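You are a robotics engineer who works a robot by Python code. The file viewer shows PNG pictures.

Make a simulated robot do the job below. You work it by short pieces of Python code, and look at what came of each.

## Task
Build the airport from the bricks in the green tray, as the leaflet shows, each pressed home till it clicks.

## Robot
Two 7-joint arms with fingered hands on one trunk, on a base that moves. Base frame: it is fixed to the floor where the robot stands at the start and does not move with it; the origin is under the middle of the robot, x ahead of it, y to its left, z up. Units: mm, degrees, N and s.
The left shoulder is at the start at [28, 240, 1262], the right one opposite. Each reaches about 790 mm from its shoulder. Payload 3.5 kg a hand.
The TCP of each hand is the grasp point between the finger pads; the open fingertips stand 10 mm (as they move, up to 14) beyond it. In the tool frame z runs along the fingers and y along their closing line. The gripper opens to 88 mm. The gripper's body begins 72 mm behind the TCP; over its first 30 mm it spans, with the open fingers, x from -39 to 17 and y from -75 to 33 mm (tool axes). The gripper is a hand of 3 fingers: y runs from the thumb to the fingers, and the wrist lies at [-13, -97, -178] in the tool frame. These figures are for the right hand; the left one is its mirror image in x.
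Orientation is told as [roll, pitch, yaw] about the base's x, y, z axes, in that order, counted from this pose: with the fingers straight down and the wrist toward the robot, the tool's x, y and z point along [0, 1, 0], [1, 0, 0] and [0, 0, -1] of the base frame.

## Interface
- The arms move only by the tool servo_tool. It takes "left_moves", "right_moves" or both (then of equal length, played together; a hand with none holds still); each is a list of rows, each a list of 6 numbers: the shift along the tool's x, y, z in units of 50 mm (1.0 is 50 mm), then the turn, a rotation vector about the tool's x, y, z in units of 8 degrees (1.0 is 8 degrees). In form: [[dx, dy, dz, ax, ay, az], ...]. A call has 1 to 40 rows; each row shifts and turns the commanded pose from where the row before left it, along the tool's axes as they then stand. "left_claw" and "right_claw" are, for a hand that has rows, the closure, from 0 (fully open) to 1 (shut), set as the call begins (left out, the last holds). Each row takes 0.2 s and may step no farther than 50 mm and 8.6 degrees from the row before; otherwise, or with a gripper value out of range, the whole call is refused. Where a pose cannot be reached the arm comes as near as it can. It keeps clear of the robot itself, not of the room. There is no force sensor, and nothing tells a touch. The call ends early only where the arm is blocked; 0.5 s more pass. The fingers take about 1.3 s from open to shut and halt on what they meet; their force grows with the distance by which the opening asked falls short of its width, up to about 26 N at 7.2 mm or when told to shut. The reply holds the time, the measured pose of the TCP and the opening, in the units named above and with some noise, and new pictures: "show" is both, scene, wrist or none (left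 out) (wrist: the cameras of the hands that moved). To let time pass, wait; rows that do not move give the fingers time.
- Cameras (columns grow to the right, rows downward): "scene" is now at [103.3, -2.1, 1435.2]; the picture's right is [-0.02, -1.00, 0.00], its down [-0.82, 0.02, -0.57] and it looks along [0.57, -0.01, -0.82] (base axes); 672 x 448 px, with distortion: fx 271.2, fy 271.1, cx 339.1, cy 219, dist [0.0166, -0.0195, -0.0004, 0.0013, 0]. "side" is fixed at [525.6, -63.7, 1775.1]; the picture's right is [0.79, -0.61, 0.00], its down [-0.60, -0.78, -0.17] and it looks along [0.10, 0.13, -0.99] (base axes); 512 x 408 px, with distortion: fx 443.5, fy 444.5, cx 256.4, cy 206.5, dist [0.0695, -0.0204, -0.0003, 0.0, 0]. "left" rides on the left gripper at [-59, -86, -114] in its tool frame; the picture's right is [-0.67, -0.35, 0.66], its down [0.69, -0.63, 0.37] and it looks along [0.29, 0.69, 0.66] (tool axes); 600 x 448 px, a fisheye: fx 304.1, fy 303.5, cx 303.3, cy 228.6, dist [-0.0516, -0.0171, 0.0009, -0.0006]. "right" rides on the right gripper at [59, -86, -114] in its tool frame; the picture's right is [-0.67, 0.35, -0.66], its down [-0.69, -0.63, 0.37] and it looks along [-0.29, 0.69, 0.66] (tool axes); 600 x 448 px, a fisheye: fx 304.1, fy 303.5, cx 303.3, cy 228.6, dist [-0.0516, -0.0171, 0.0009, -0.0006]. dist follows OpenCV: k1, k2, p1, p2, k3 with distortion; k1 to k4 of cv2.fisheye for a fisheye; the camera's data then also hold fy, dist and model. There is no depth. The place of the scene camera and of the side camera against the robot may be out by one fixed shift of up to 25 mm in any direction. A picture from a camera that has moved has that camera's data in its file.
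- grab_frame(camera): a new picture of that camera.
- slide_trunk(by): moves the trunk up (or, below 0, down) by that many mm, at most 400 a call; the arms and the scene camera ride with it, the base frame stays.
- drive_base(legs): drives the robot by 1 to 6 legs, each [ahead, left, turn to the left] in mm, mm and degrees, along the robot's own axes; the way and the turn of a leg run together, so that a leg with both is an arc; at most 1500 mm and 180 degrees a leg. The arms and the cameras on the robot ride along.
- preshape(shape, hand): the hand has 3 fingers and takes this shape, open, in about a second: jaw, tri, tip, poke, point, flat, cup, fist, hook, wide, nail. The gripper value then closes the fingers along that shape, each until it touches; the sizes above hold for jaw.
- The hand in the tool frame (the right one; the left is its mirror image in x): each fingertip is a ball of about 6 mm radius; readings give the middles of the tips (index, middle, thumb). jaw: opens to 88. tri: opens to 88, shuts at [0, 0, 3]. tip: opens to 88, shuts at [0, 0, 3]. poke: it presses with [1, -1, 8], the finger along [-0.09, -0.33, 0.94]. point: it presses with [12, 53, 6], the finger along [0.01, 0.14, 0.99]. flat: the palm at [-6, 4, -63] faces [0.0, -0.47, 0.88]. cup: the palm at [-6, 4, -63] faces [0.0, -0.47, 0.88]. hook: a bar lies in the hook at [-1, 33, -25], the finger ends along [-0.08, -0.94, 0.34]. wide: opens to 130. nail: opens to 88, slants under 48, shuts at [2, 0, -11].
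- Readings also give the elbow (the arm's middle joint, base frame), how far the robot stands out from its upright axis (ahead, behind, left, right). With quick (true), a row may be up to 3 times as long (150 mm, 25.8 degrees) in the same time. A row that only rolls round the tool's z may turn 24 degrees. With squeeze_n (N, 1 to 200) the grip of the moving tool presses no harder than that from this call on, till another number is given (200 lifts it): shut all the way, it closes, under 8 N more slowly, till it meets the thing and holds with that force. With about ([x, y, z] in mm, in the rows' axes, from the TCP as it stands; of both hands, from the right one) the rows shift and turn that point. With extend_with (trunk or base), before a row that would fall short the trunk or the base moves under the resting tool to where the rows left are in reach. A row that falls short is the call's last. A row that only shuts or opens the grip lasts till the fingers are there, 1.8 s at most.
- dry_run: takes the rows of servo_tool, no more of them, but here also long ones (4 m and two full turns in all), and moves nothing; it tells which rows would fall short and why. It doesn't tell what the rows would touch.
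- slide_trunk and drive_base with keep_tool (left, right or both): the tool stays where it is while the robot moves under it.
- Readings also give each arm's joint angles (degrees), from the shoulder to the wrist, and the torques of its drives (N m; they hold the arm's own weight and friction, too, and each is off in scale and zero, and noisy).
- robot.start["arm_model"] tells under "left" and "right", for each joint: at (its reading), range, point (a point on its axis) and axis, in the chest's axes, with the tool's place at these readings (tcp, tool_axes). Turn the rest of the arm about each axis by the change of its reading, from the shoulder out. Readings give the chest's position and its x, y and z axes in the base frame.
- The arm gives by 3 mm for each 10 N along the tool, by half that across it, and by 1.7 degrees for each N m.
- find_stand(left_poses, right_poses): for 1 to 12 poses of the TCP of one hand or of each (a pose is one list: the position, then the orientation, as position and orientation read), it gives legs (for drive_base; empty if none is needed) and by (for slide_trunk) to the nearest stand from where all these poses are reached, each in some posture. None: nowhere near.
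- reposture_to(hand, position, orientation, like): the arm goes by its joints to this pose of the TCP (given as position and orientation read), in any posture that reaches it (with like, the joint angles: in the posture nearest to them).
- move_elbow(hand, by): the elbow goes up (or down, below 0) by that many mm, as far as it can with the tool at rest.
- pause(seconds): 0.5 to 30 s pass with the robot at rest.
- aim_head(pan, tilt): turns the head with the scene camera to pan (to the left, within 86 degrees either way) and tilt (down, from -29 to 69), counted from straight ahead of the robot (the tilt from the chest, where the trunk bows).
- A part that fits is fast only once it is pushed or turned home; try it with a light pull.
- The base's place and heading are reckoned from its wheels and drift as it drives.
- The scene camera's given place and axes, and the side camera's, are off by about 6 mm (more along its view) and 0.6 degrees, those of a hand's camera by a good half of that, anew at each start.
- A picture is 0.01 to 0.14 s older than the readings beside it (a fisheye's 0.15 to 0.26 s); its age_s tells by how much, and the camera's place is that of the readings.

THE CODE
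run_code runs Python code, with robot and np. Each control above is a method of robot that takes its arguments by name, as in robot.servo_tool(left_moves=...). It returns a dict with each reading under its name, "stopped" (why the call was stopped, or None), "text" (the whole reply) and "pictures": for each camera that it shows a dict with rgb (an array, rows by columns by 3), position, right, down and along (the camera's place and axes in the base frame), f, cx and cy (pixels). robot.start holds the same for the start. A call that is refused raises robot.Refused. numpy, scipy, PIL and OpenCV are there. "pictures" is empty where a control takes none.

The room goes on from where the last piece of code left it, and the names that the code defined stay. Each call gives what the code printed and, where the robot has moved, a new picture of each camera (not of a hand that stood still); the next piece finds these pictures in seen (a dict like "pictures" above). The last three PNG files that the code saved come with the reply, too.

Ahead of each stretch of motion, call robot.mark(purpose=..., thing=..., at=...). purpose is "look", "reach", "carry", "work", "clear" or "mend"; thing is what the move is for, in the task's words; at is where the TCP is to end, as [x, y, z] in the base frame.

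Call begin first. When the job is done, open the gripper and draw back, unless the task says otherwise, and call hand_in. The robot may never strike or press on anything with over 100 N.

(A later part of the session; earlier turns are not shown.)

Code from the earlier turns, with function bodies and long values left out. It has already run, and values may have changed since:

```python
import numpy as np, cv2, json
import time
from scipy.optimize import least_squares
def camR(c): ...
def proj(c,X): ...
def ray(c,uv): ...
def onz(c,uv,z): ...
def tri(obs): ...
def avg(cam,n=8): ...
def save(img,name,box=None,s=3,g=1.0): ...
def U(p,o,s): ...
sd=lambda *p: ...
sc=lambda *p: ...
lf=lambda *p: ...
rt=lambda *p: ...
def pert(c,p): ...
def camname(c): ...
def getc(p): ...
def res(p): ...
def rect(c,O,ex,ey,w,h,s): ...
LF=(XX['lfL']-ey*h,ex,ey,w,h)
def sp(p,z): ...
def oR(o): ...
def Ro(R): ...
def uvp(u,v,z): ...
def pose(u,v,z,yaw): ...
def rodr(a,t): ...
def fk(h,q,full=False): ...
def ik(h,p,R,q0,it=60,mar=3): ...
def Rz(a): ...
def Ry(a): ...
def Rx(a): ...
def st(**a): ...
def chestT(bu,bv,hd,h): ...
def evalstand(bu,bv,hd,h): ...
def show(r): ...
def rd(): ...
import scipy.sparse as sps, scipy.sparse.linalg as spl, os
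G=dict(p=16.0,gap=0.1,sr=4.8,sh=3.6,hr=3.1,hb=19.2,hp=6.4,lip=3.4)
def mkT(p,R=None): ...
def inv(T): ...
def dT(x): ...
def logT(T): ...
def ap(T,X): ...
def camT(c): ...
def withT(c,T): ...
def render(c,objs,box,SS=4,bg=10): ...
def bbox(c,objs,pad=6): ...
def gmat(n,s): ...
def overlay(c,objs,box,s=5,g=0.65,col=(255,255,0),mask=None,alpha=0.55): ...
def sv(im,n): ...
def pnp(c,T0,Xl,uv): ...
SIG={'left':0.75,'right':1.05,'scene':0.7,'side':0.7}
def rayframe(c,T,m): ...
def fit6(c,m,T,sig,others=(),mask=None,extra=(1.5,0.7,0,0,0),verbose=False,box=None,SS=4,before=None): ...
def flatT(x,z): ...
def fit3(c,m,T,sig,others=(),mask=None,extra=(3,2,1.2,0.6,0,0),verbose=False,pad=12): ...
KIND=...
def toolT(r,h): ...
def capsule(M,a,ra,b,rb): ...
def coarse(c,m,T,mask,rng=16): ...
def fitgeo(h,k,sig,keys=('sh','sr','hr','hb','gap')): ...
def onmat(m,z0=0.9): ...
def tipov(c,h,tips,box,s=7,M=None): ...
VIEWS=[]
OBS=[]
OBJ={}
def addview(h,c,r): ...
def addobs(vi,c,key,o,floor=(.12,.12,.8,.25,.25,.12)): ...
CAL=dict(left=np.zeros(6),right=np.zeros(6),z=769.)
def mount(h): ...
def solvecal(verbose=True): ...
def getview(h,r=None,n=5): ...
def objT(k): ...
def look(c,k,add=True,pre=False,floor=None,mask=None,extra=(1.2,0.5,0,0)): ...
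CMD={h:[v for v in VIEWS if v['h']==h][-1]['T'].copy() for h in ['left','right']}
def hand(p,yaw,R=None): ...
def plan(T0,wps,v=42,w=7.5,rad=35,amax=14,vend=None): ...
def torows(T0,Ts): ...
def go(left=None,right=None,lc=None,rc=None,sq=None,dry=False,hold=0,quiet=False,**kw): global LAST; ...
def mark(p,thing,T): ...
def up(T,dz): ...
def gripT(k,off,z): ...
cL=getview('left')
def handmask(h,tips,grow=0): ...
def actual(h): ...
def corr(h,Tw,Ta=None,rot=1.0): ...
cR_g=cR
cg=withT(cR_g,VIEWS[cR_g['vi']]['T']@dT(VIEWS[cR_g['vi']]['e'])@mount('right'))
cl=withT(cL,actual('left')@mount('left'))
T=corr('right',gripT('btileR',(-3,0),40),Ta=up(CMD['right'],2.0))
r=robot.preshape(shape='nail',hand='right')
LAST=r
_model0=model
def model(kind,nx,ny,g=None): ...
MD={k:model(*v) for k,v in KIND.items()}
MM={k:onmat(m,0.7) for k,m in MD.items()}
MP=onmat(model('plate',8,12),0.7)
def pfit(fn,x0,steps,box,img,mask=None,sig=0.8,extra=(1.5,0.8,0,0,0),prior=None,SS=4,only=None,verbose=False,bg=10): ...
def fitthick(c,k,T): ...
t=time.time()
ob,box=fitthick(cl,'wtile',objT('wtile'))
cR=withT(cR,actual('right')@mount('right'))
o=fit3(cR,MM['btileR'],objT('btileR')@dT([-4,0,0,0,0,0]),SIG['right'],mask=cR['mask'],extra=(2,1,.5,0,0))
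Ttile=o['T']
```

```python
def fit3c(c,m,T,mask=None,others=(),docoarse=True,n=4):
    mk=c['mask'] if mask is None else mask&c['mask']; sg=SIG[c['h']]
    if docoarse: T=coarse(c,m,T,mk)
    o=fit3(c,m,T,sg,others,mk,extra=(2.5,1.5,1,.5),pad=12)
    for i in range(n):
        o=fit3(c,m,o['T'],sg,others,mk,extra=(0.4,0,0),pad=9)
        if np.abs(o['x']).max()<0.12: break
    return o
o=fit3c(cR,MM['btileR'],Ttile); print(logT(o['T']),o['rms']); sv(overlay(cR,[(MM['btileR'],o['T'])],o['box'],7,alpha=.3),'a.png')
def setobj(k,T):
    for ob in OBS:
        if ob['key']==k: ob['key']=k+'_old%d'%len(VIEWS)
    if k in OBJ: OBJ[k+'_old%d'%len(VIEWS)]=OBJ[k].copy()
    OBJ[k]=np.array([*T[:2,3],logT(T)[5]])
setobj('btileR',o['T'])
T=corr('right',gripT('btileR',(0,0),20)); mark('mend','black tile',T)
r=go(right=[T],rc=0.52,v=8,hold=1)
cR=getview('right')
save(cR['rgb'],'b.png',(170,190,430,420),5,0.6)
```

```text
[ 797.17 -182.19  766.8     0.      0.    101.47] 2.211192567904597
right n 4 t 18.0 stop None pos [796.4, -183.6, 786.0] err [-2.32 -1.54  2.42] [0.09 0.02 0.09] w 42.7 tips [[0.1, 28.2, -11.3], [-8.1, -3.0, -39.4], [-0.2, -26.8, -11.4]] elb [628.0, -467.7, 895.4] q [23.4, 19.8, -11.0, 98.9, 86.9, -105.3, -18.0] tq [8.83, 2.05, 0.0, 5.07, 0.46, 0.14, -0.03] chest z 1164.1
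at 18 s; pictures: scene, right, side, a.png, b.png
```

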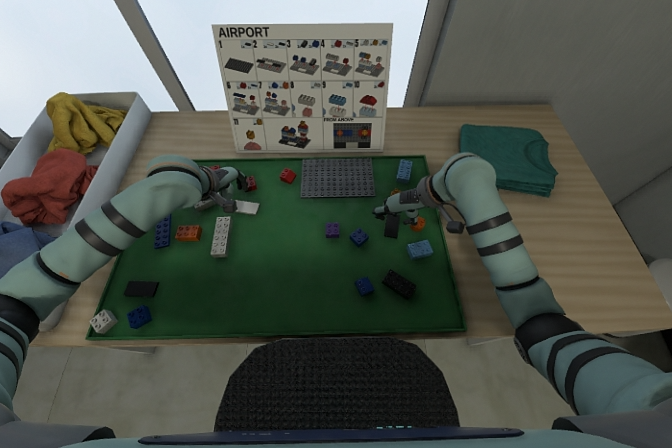

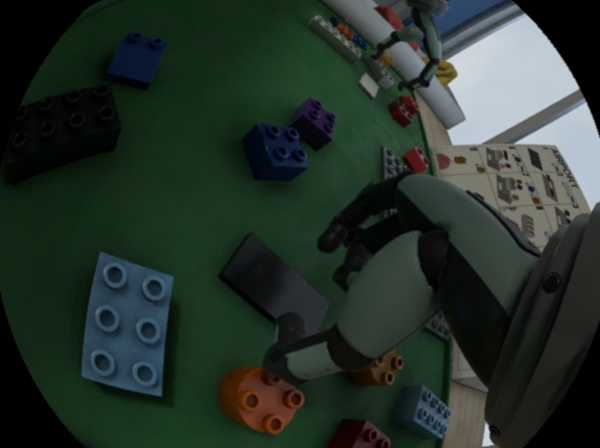

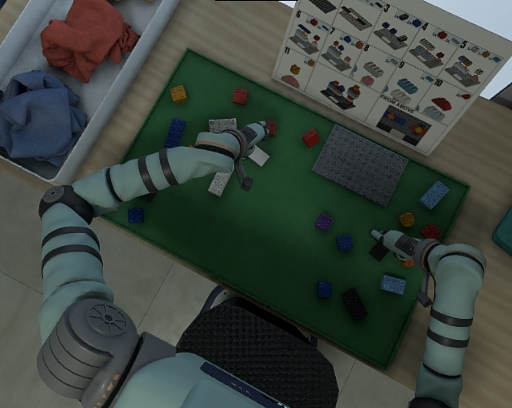

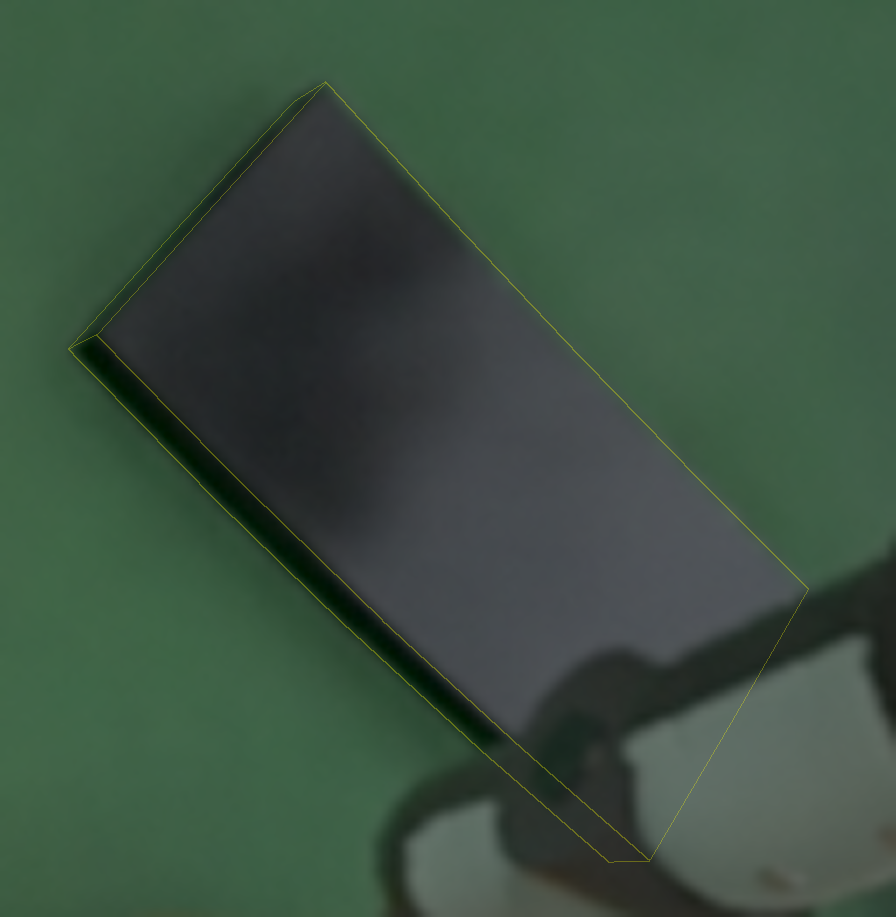

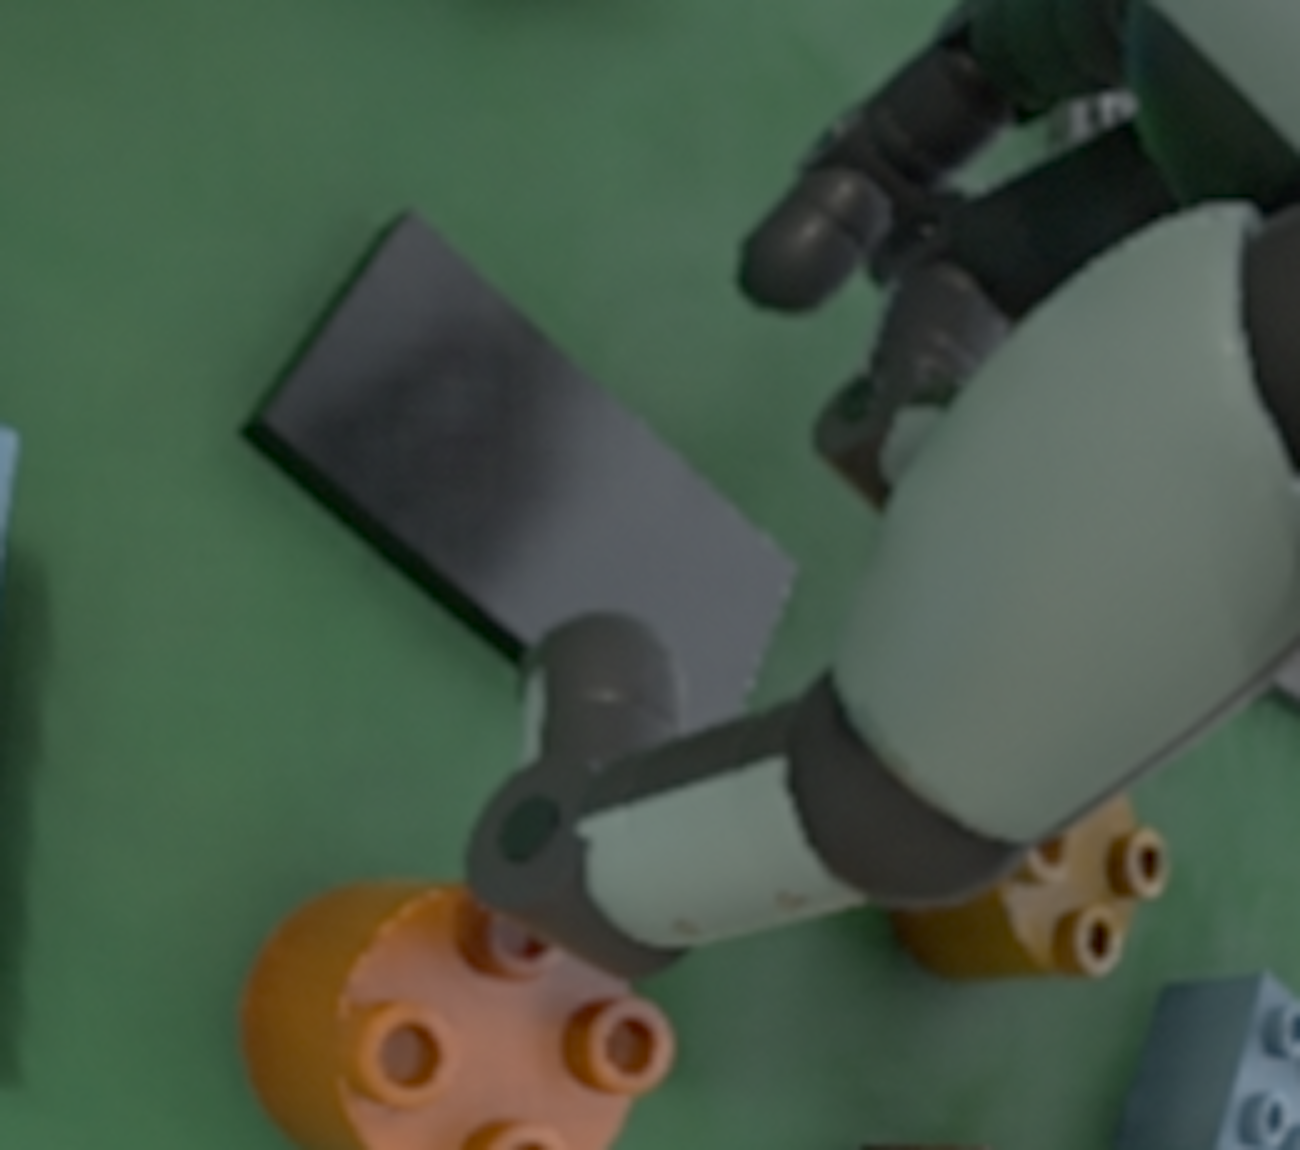

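```python
ct=withT(cR,mount('right'))
def onx(c,uv,x):
    v=ray(c,uv)[0]; return c['position']+v*(x-c['position'][0])/v[0]
for nm,p,x in (('joint',(530,825),7),('outer',(468,860),3),('outer2',(520,935),0),('outer3',(640,980),-5),('tip',(605,675),0),('idx',(790,262),0)):
    print(nm,onx(ct,U(p,(170,190),5),x))
for k in ['blueR','lb23','purple']: look(cR,k)
s=solvecal(False); cR=withT(cR,actual('right')@mount('right'))
def maskadd(c,caps):
    M=c['mask'].astype(np.uint8)
    for a,ra,b,rb in caps: capsule(M,a,ra,b,rb)
    c['mask']=M>0
maskadd(cR,[((291,326),17,(280,360),19),((280,360),19,(340,350),28)])
o=fit3c(cR,MM['btileR'],objT('btileR'),docoarse=False); print(logT(o['T']),o['rms'])
setobj('btileR',o['T'])
print('round in tile frame',ap(inv(objT('btileR')),objT('oround')[:3,3]),'tool in tile frame',ap(inv(objT('btileR')),actual('right')[:3,3]))
```

```text
joint [  7.   -46.25 -21.58]
outer [  3.   -46.65  -8.54]
outer2 [  0.   -52.04 -15.56]
outer3 [ -5.   -53.16 -24.99]
tip [  0.   -25.85 -10.42]
idx [ 0.   27.68 -9.98]
  right blueR [ 731.57 -121.33  766.09    0.14   -0.43   64.57] rms 3.6
  right lb23 [ 757.71 -260.21  767.74   -0.79   -0.52   38.26] rms 3.7
  right purple [723.57 -55.54 765.3    0.04  -0.04  24.33] rms 4.6
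[ 797.08 -182.23  766.77    0.      0.    101.44] 1.7863001348080576
round in tile frame [-57.96 -12.77   0.  ] tool in tile frame [-0.47  0.21 19.49]
at 18 s; pictures: none, as the robot has not moved
```

```python
T=corr('right',gripT('btileR',(-0.6,16),-5.6)); mark('mend','black tile',T)
r=go(right=[up(T,17),T],v=12,amax=8,vend=3,rad=5)
cR=getview('right')
for k in ['blueR','lb23','purple']: look(cR,k)
s=solvecal(False); print('tool in tile frame',ap(inv(objT('btileR')),actual('right')[:3,3]))
cR=withT(cR,actual('right')@mount('right'))
sv(overlay(cR,[(MM[k],objT(k)) for k in ['btileR','oround']],[180,200,420,448],5,alpha=.25),'a.png')
```

```text
right n 6 t 19.5 stop None pos [783.4, -186.7, 762.3] err [ 0.13 -1.38  3.81] [0.14 0.28 0.32] w 41.8 tips [[0.5, 26.6, -11.1], [-8.1, -3.0, -39.4], [0.5, -26.3, -10.8]] elb [607.3, -474.6, 887.4] q [20.0, 18.5, -11.8, 98.8, 83.5, -101.9, -21.8] tq [6.87, 2.05, -0.34, 4.02, 0.24, -0.2, -0.04] chest z 1164.2
  right blueR [ 731.81 -121.08  766.8     0.19   -0.42   64.8 ] rms 4.3
  right lb23 [ 757.59 -259.9   767.94   -0.74   -0.47   38.12] rms 3.1
  right purple [723.7  -52.03 765.09   0.69   0.28  24.62] rms 6.6
tool in tile frame [-0.32 14.64 -4.44]
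at 19 s; pictures: scene, right, side, a.png
```

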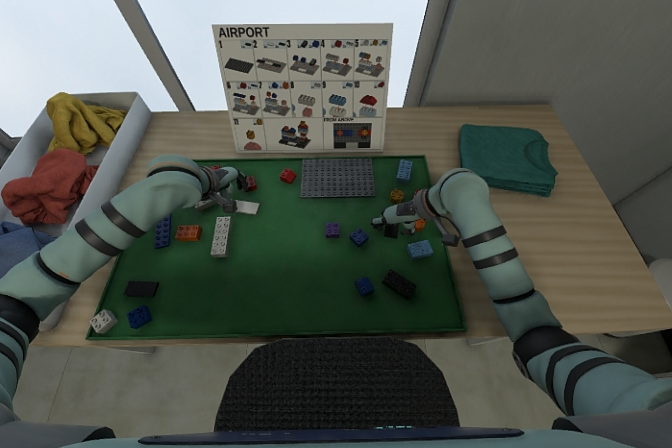

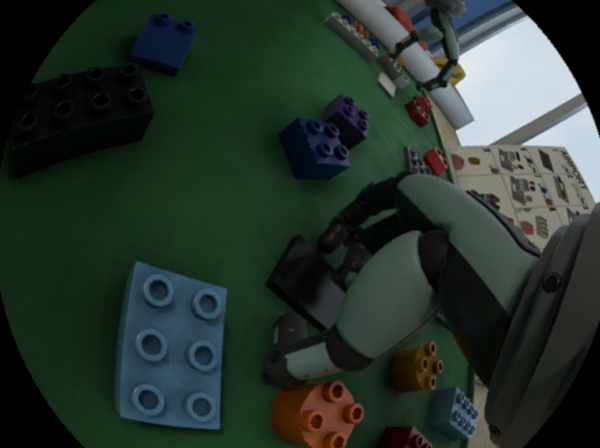

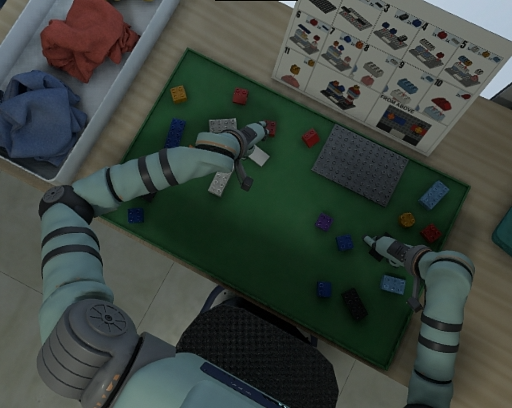

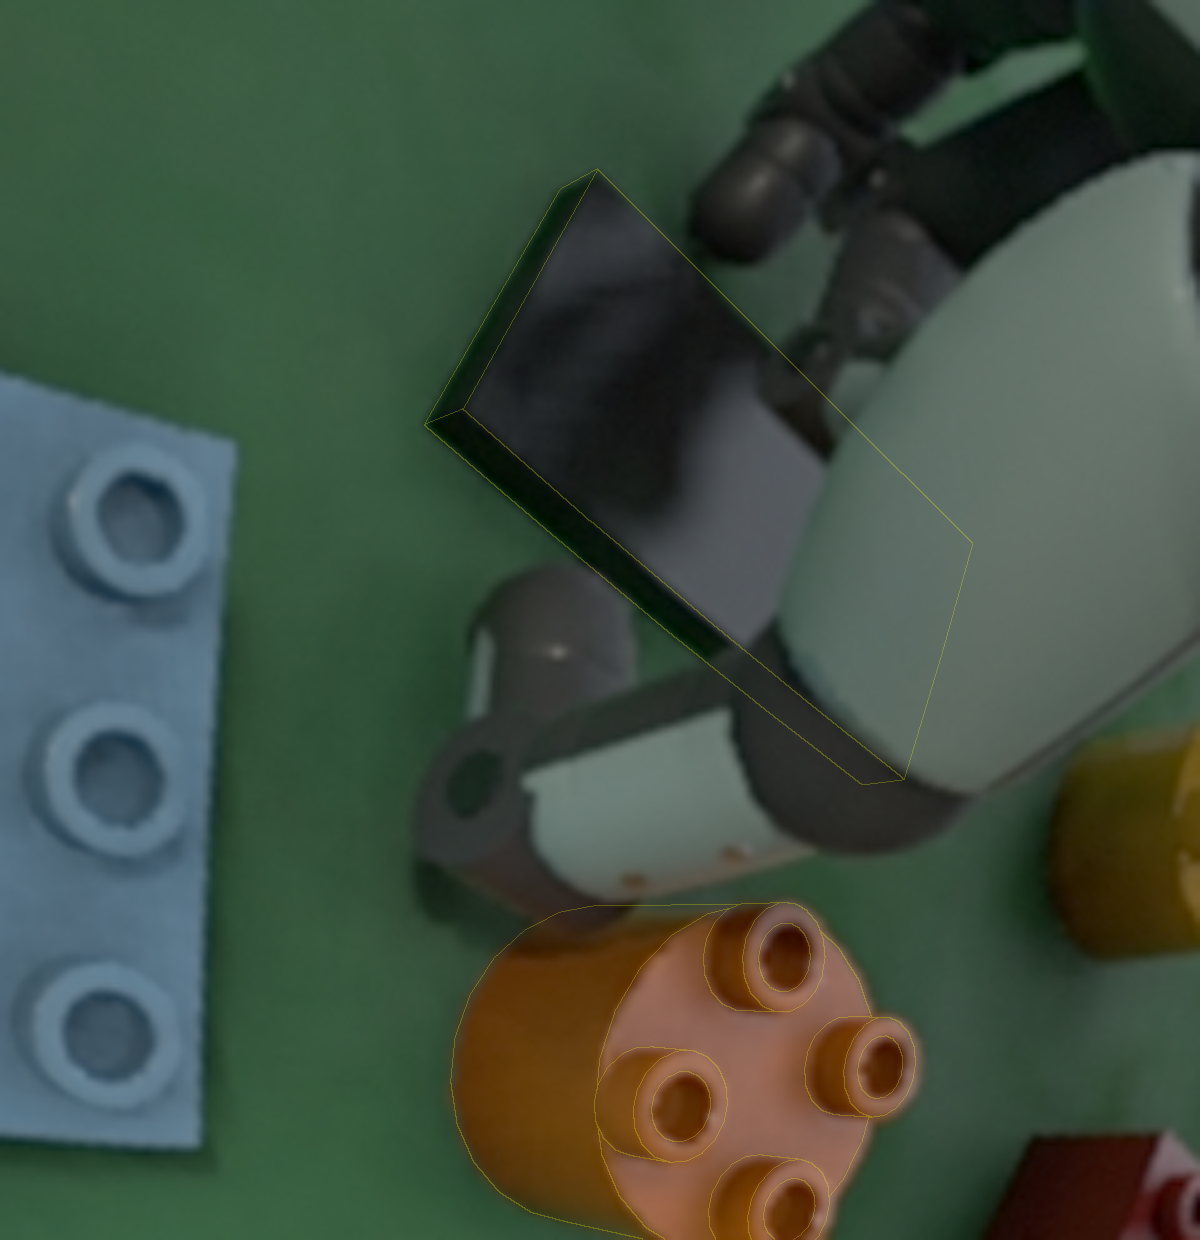

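```python
r=go(right=[CMD['right']],rc=1.0,sq=5,hold=0)
cR=getview('right')
sv(overlay(cR,[(MM[k],objT(k)) for k in ['btileR']],[180,200,420,448],5,alpha=.25),'a.png')
```

```text
right n 1 t 20.2 stop None pos [783.3, -186.9, 761.8] err [ 0.03 -1.58  3.31] [0.14 0.28 0.32] w 31.6 tips [[1.6, 20.2, -10.9], [-8.1, -3.0, -39.4], [1.0, -21.7, -10.9]] elb [607.3, -474.6, 887.4] q [20.0, 18.5, -11.8, 98.8, 83.5, -101.9, -21.8] tq [7.29, 1.72, -0.31, 4.21, 0.28, -0.11, -0.03] chest z 1164.1
at 20 s; pictures: scene, right, side, a.png
```

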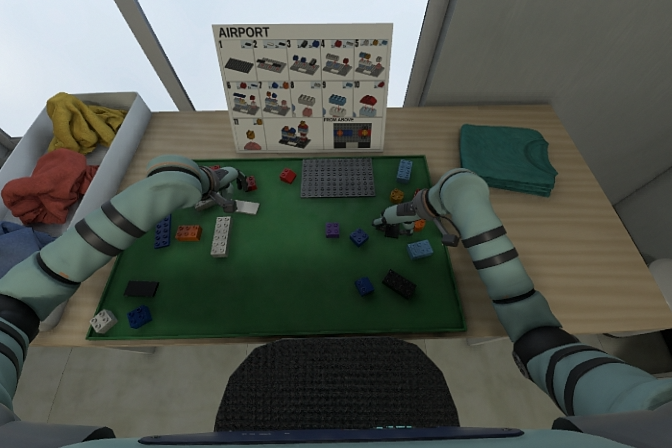

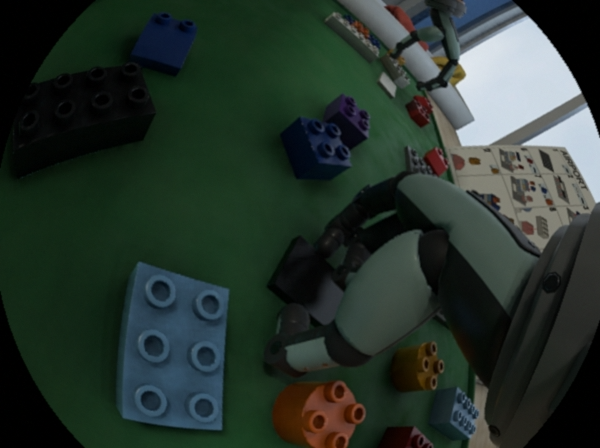

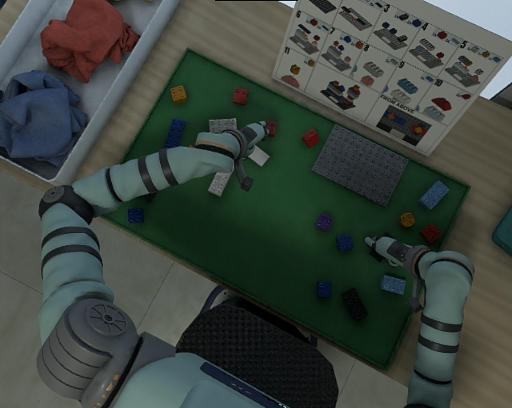

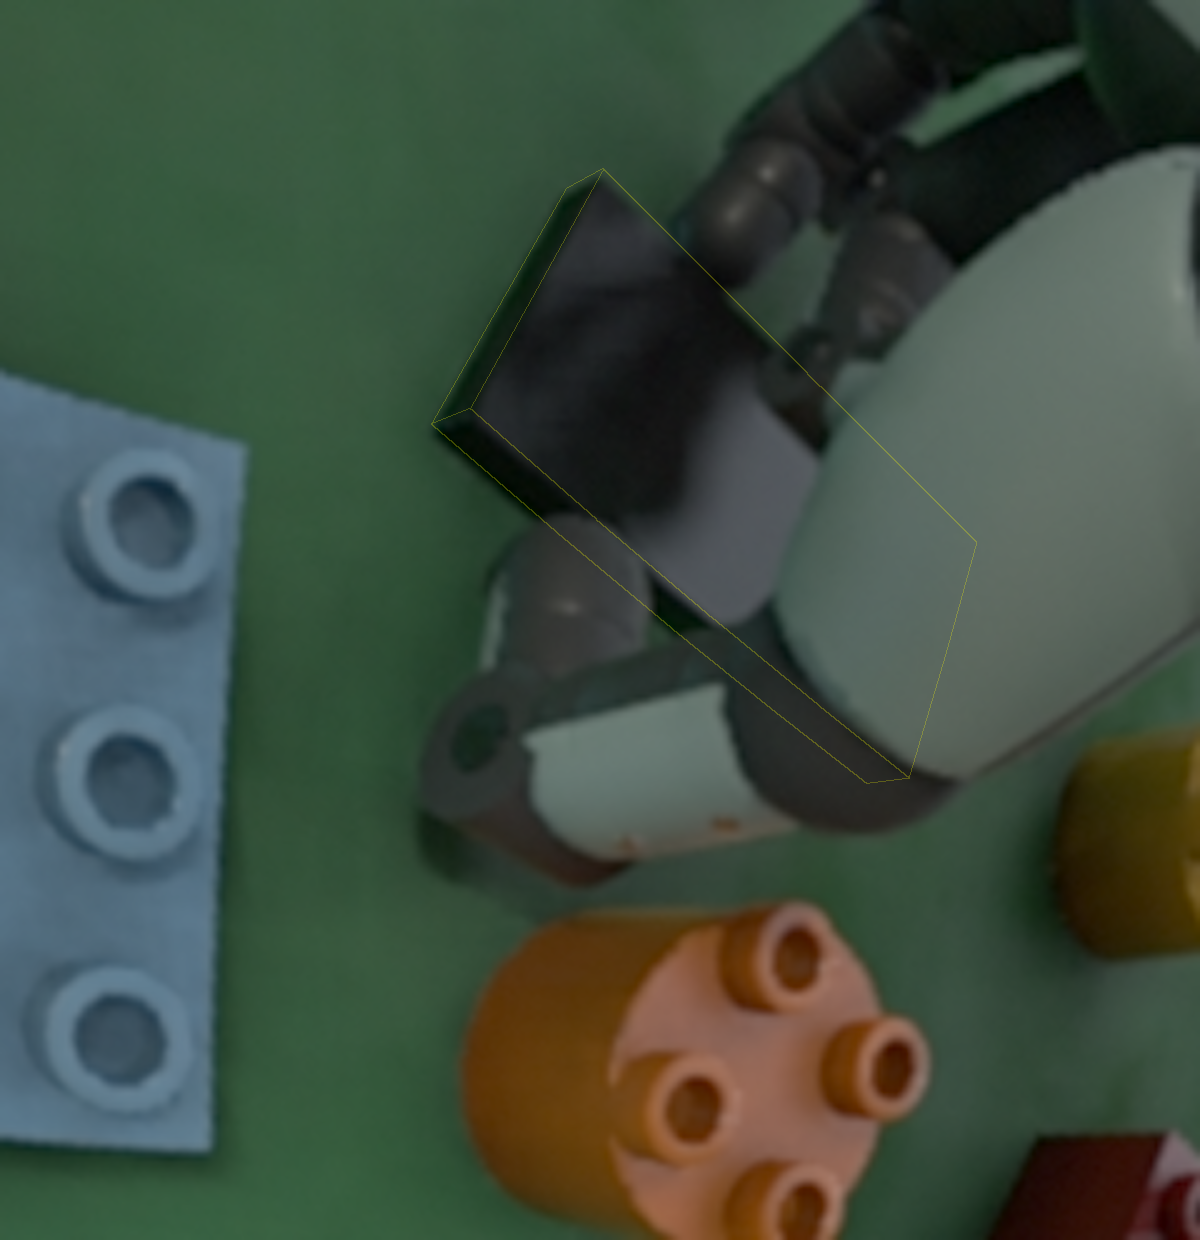

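```python
c_grip=cR
T=up(CMD['right'],36); mark('carry','black tile',T)
r=go(right=[T],v=8,amax=6)
cR=getview('right')
Tin=inv(c_grip['tool'])@objT('btileR')
sv(overlay(cR,[(MD['btileR'],cR['tool']@Tin)],[180,200,420,448],5,alpha=.25),'a.png')
```

```text
right n 6 t 21.9 stop None pos [782.4, -187.1, 796.6] err [-0.87 -1.78  2.11] [0.04 0.26 0.32] w 0.0 tips [[4.4, 3.4, -10.4], [-8.3, -3.2, -39.0], [1.4, -9.4, -12.5]] elb [620.2, -478.2, 892.7] q [21.8, 20.7, -11.6, 103.8, 88.0, -106.9, -14.2] tq [8.25, 2.22, 0.08, 4.43, 0.48, 0.16, -0.08] chest z 1164.1
at 22 s; pictures: scene, right, side, a.png
```

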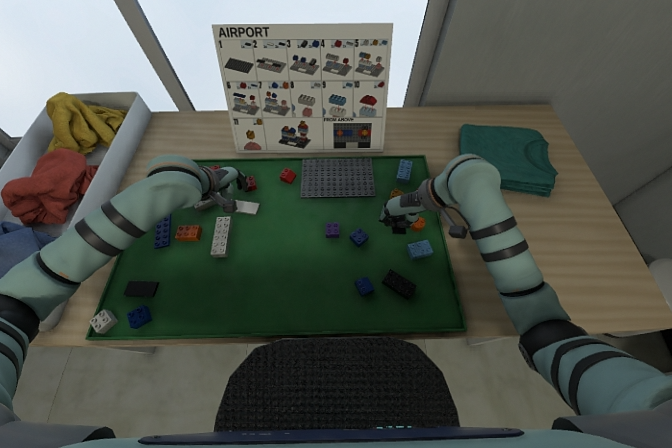

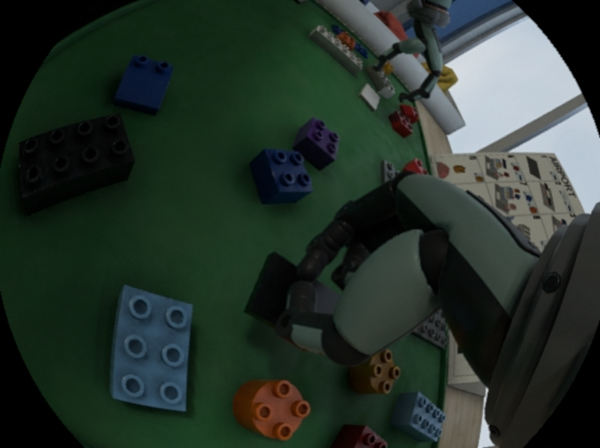

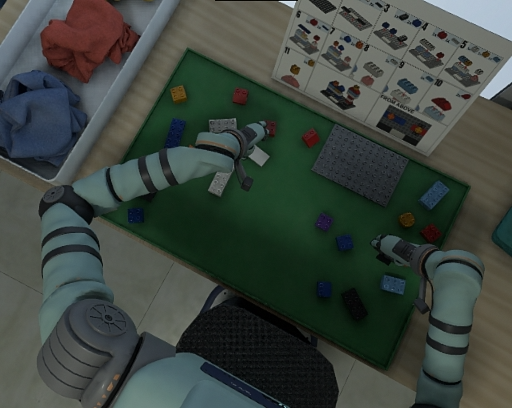

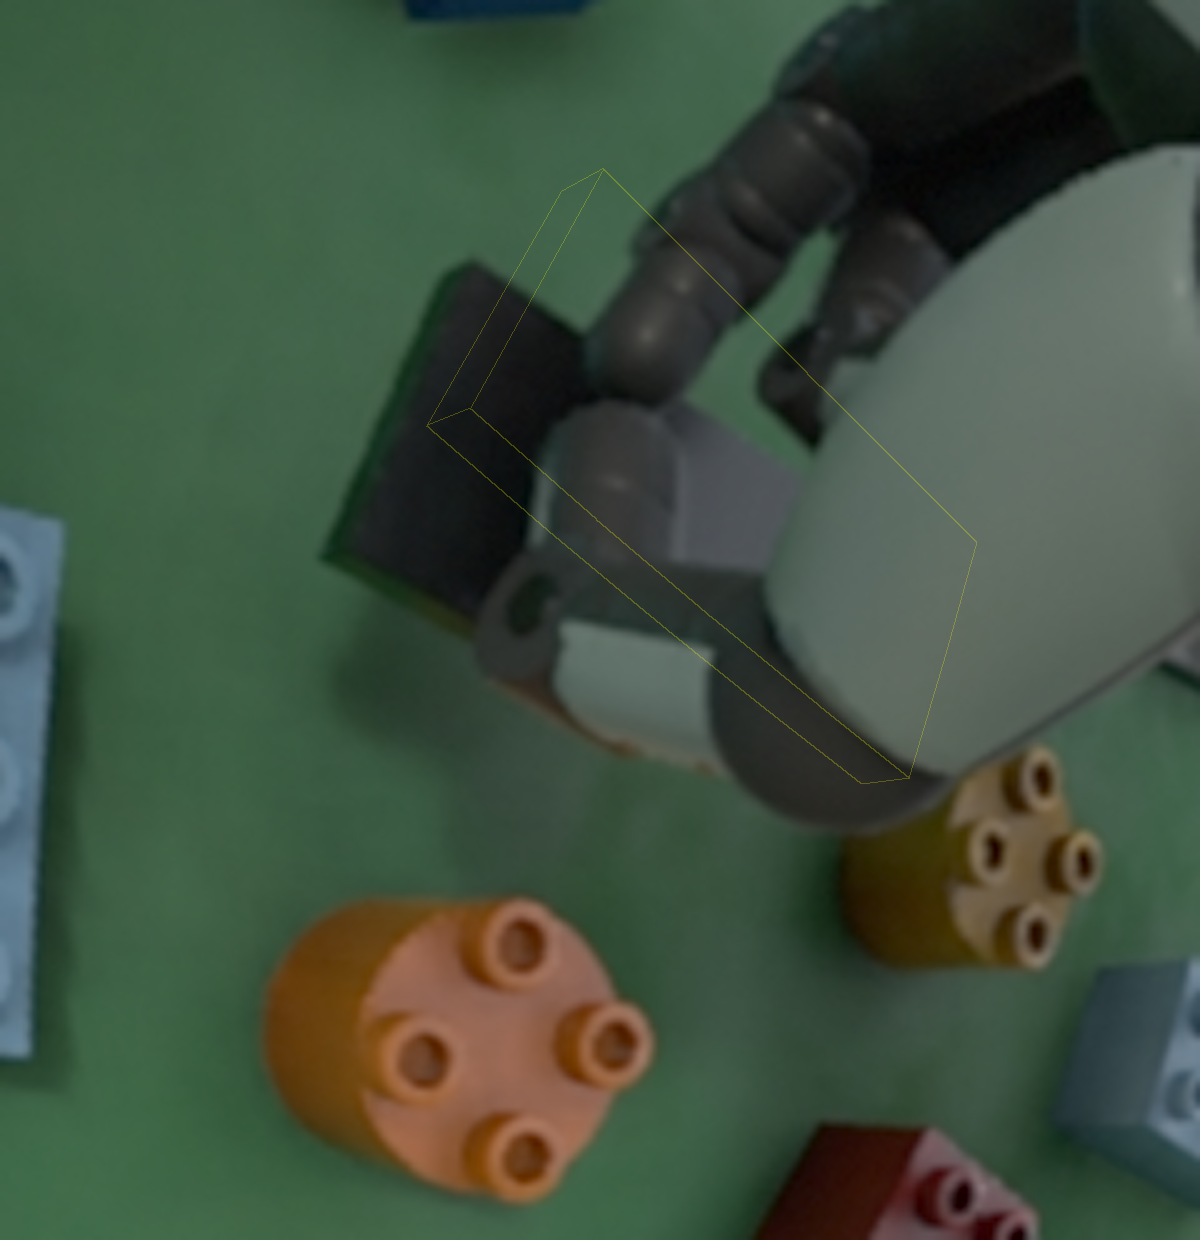

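```python
ct=withT(cR,mount('right')); ct['mask']=np.ones((448,600),bool)
maskadd(ct,[((310,270),16,(350,220),22),((302,296),18,(292,325),19),((292,325),19,(350,340),29),((385,285),50,(360,330),34),((345,275),15,(360,255),18)])
pp=lambda *p:U(p,(180,200),5)
m=MD['btileR']; 
def f(x):
    T=Tin@dT(x); r=[proj(ct,ap(T,[15.85,31.85,6.4]))[0]-pp(476,262),proj(ct,ap(T,[-15.85,31.85,6.4]))[0]-pp(348,545),proj(ct,ap(T,[-15.85,31.85,0]))[0]-pp(319,555),proj(ct,ap(T,[15.85,31.85,0]))[0]-pp(440,275)]
    for xx,z,ps in ((15.85,6.4,[(580,333),(690,400),(808,476)]),(-15.85,6.4,[(476,618)]),(-15.85,0,[(470,640)])):
        L=proj(ct,ap(T,np.c_[np.full(300,xx),np.linspace(32,-32,300),np.full(300,z)]))
        for p in ps: r.append([np.linalg.norm(L-pp(*p),axis=1).min()])
    return np.r_[np.concatenate(r),x/30]
s_=least_squares(f,[-8,0,0,0,0,0]); print(s_.x,s_.fun)
o=fit6(ct,m,Tin@dT(s_.x),SIG['right'],mask=ct['mask'],extra=(1,.5,0,0,0,0)); print(logT(inv(Tin)@o['T']),o['sd'],o['rms']); Th=o['T']
print('in tool',Th[:3,3],Th[:3,:3]); print('tips in tile frame',ap(inv(Th),LAST['right_fingertips']))
print('world',logT(cR['tool']@Th))
sv(overlay(ct,[(m,Th)],[220,220,400,380],7,alpha=.3,mask=ct['mask']),'a.png')
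c=avg('scene',6); save(c['rgb'],'b.png',(360,185,450,260),12,0.6)
c=avg('side',6); save(c['rgb'],'c.png',(355,220,435,290),12,0.6)
```

```text
[-6.74  0.98 -7.82 -4.31 -5.46  8.41] [-0.47 -0.52 -0.02  0.37 -0.05 -0.02  0.43  0.51  0.52  0.29  0.24  0.06  0.36 -0.22  0.03 -0.26 -0.14 -0.18  0.28]
[-7.17  1.43 -7.56 -2.71 -5.3   9.24] [0.11 0.15 0.58 0.39 0.73 0.32] 1.6607817658739992
in tool [-13.69  -6.46   2.93] [[ 0.16  0.99  0.04]
 [ 0.98 -0.15 -0.09]
 [-0.09  0.06 -0.99]]
tips in tile frame [[13.71 15.56 13.11]
 [ 7.67  2.4  41.63]
 [ 0.83 14.45 16.28]]
world [ 797.07 -189.84  793.8     2.79   -6.31  110.58]
at 22 s; pictures: a.png, b.png, c.png
```

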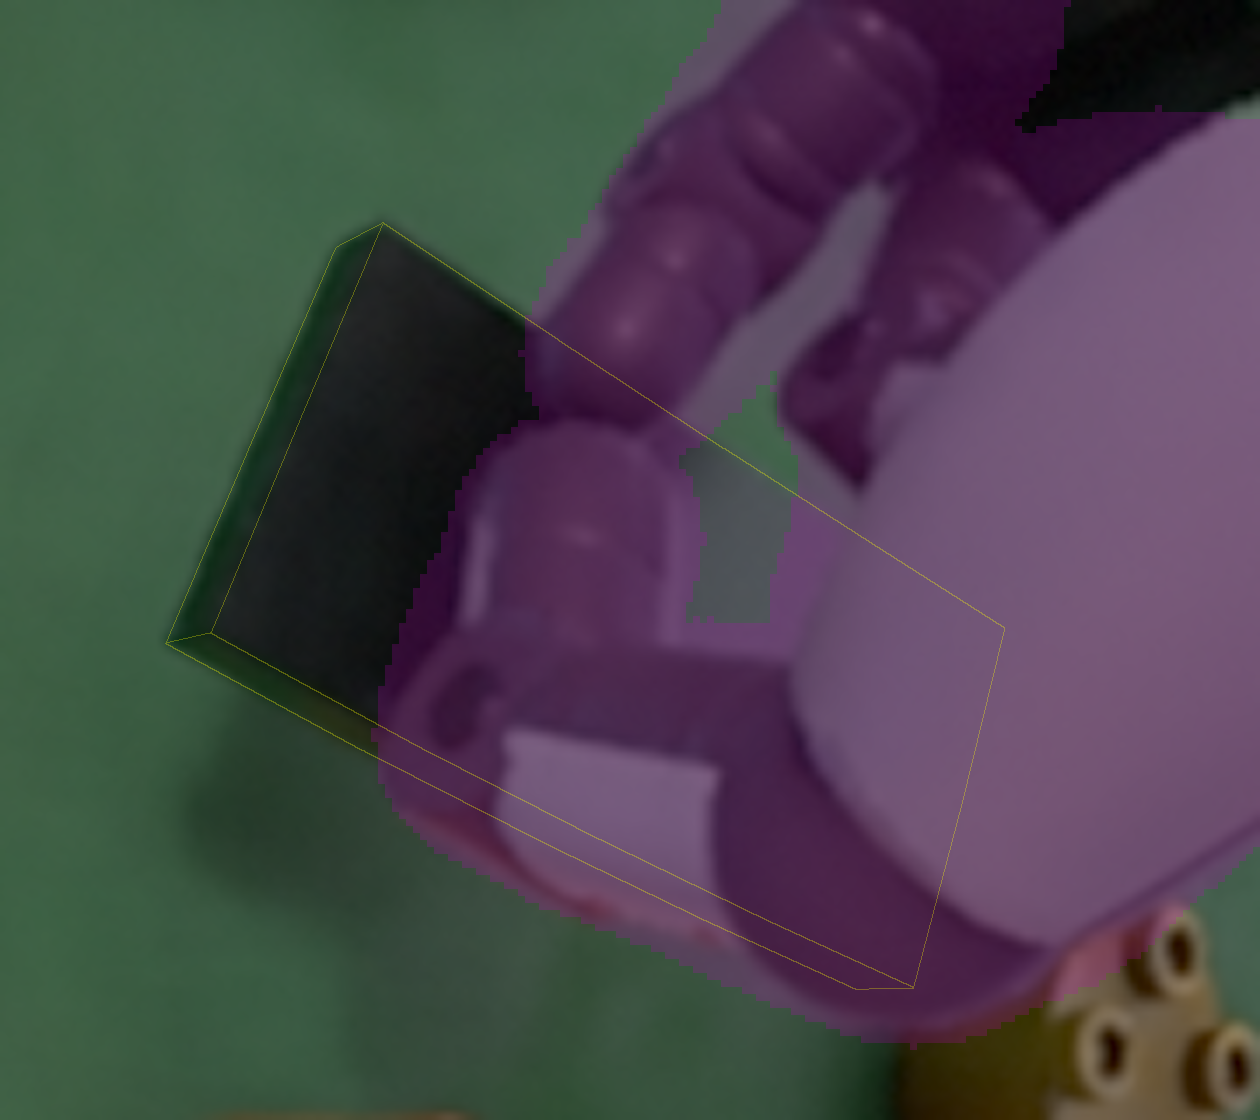

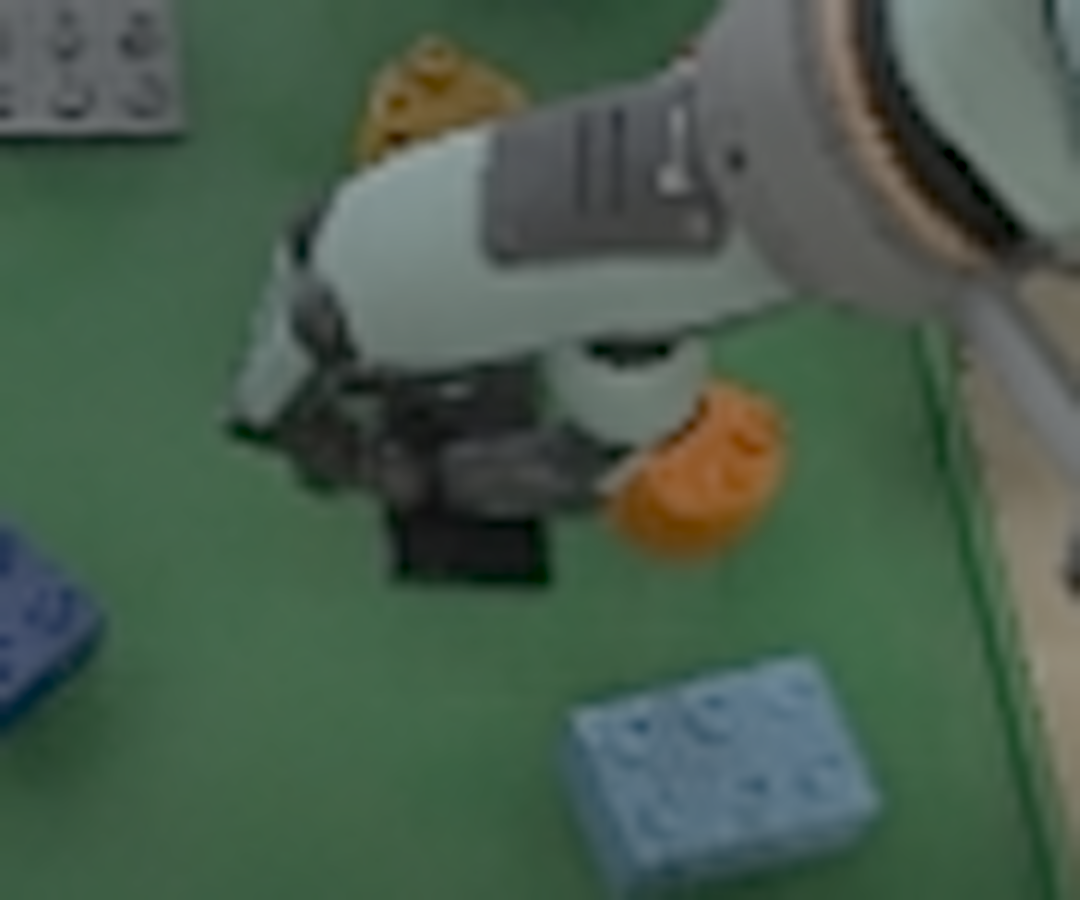

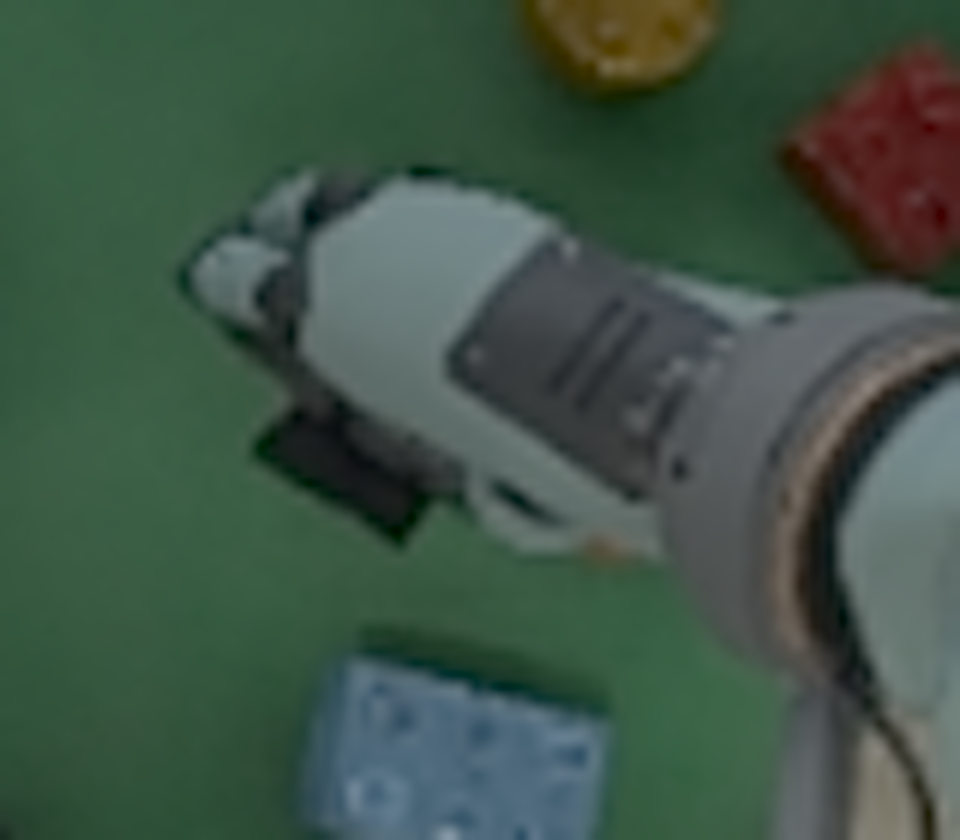

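```python
def seat(x,y,z): return objT('plate')@mkT([x,y,z])
for k in ['blueR','lb23']: look(cR,k)
s=solvecal(False)
Tt=corr('right',seat(-48,-64,6.4+12)@inv(Th))
mid=Tt.copy(); mid[2,3]=CMD['right'][2,3]+7
mid0=up(CMD['right'],7)
mark('carry','black tile',Tt)
go(right=[mid0,mid,Tt],v=18,w=6.5,amax=5,rad=14,dry=True)
r=go(right=[mid0,mid,Tt],v=18,w=6.5,amax=5,rad=14)
cR=getview('right')
sv(overlay(cR,[(MP,objT('plate')),(MD['btileR'],cR['tool']@Th)],[100,60,420,420],3,alpha=.25),'a.png')
```

```text
right blueR [ 732.14 -120.93  765.87    0.41   -0.16   64.99] rms 3.7
  right lb23 [ 757.95 -259.69  767.28   -0.8    -0.33   38.14] rms 3.1
every row is in reach
right fingertips at the last pose, as now bent (base frame): [[866.0, -62.0, 797.0], [867.0, -76.0, 826.0], [856.0, -67.0, 800.0]]
right n 18 t 26.0 stop None pos [863.6, -66.5, 788.3] err [-1.32 -1.11  2.72] [ 0.04  0.1  -0.1 ] w 0.0 tips [[4.4, 3.4, -10.4], [-8.0, -2.9, -48.0], [2.3, -5.0, -11.8]] elb [677.3, -371.9, 936.1] q [43.6, 12.6, -34.6, 82.2, 37.3, -98.8, 84.6] tq [11.42, 0.46, 0.61, 4.92, -0.03, -0.06, -0.07] chest z 1164.4
at 26 s; pictures: scene, right, side, a.png
```

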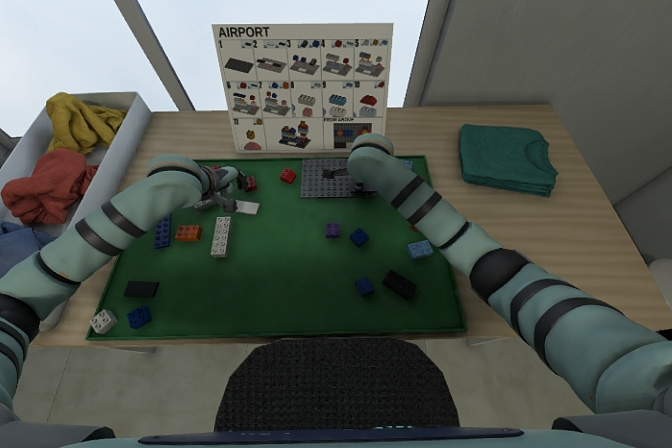

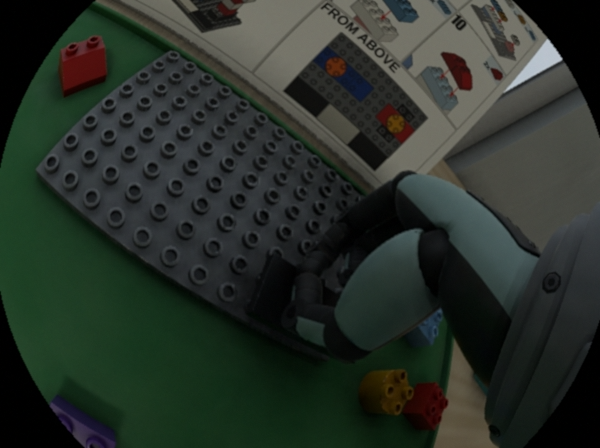

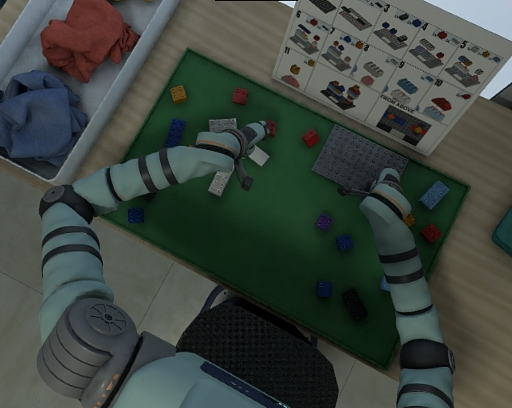

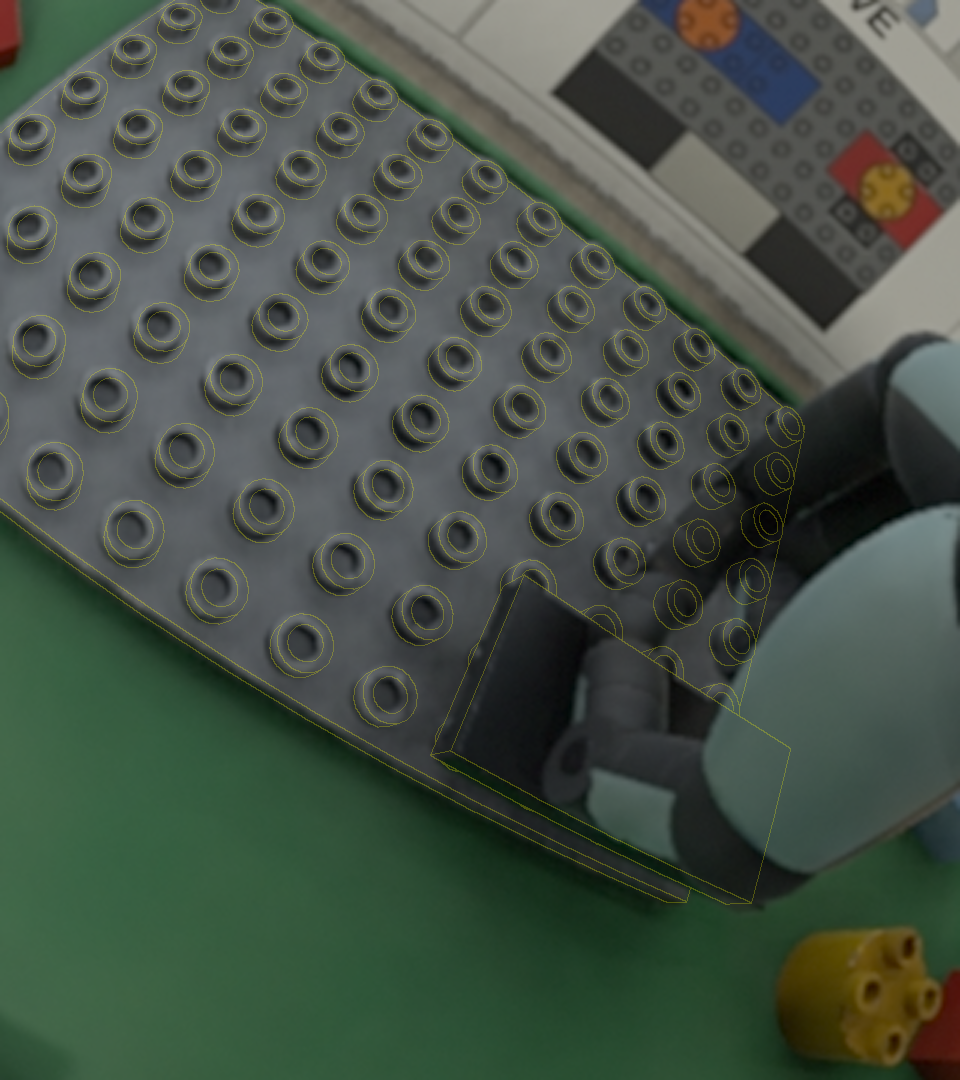

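```python
def objmask(c,objs,grow=5):
    L,offs=render(c,objs,[0,0,600,448],1,4000); return cv2.dilate((L>=offs[0]).astype(np.uint8),np.ones((3,3),np.uint8),iterations=grow)==0
def nailmaskR(c):
    c['mask']=handmask('right',LAST['right_fingertips'])
    maskadd(c,[((310,270),15,(350,220),22),((308,290),17,(296,314),16),((296,314),16,(350,335),26),((385,285),50,(360,330),34),((345,275),15,(360,255),18)])
nailmaskR(cR)
def lookplate(c,held=(),add=True,built=(),extra=(0.8,0,0)):
    mk=c['mask']&objmask(c,list(held)+list(built),7) if (len(held) or len(built)) else c['mask']
    o=fit6(c,MP,objT('plate'),SIG[c['h']],mask=mk,extra=extra,SS=3)
    if add: addobs(c['vi'],c,'plate',o,(.1,.1,.4,.15,.15,.08))
    print(' plate',logT(o['T']),o['sd'],round(o['rms'],2),o['last']); return o
t=time.time()
op=lookplate(cR,[(MD['btileR'],cR['tool']@Th)]); print(time.time()-t)
ot=fit6(cR,MD['btileR'],cR['tool']@Th,SIG['right'],others=[(MP,op['T'])],mask=cR['mask'],extra=(0.8,0.4,0,0,0))
print('tile rel seat',logT(inv(op['T']@mkT([-48,-64,6.4]))@ot['T']),ot['sd'],ot['rms'],ot['last'])
print('with earlier in-hand pose',logT(inv(op['T']@mkT([-48,-64,6.4]))@cR['tool']@Th))
sv(overlay(cR,[(MP,op['T']),(MD['btileR'],ot['T'])],[210,220,370,380],8,alpha=.3,g=0.5),'a.png')
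save(rect(cR,*LF,3.4),'b.png',None,1,0.7)
```

```text
plate [876.66  -2.06 767.69  -0.08   0.08  24.85] [0.01 0.01 0.02 0.01 0.01 0.01] 3.83 [-0.01 -0.01  0.    0.   -0.03 -0.01]
6.284775495529175
tile rel seat [-1.53  0.1  13.69  1.59  4.89 -0.25] [0.11 0.19 0.57 0.5  0.6  0.31] 2.1466592713675015 [-0.04  0.06 -0.13 -0.22 -0.13  0.01]
with earlier in-hand pose [ 0.16 -0.22 11.68 -0.02 -0.26 -0.43]
at 26 s; pictures: a.png, b.png
```

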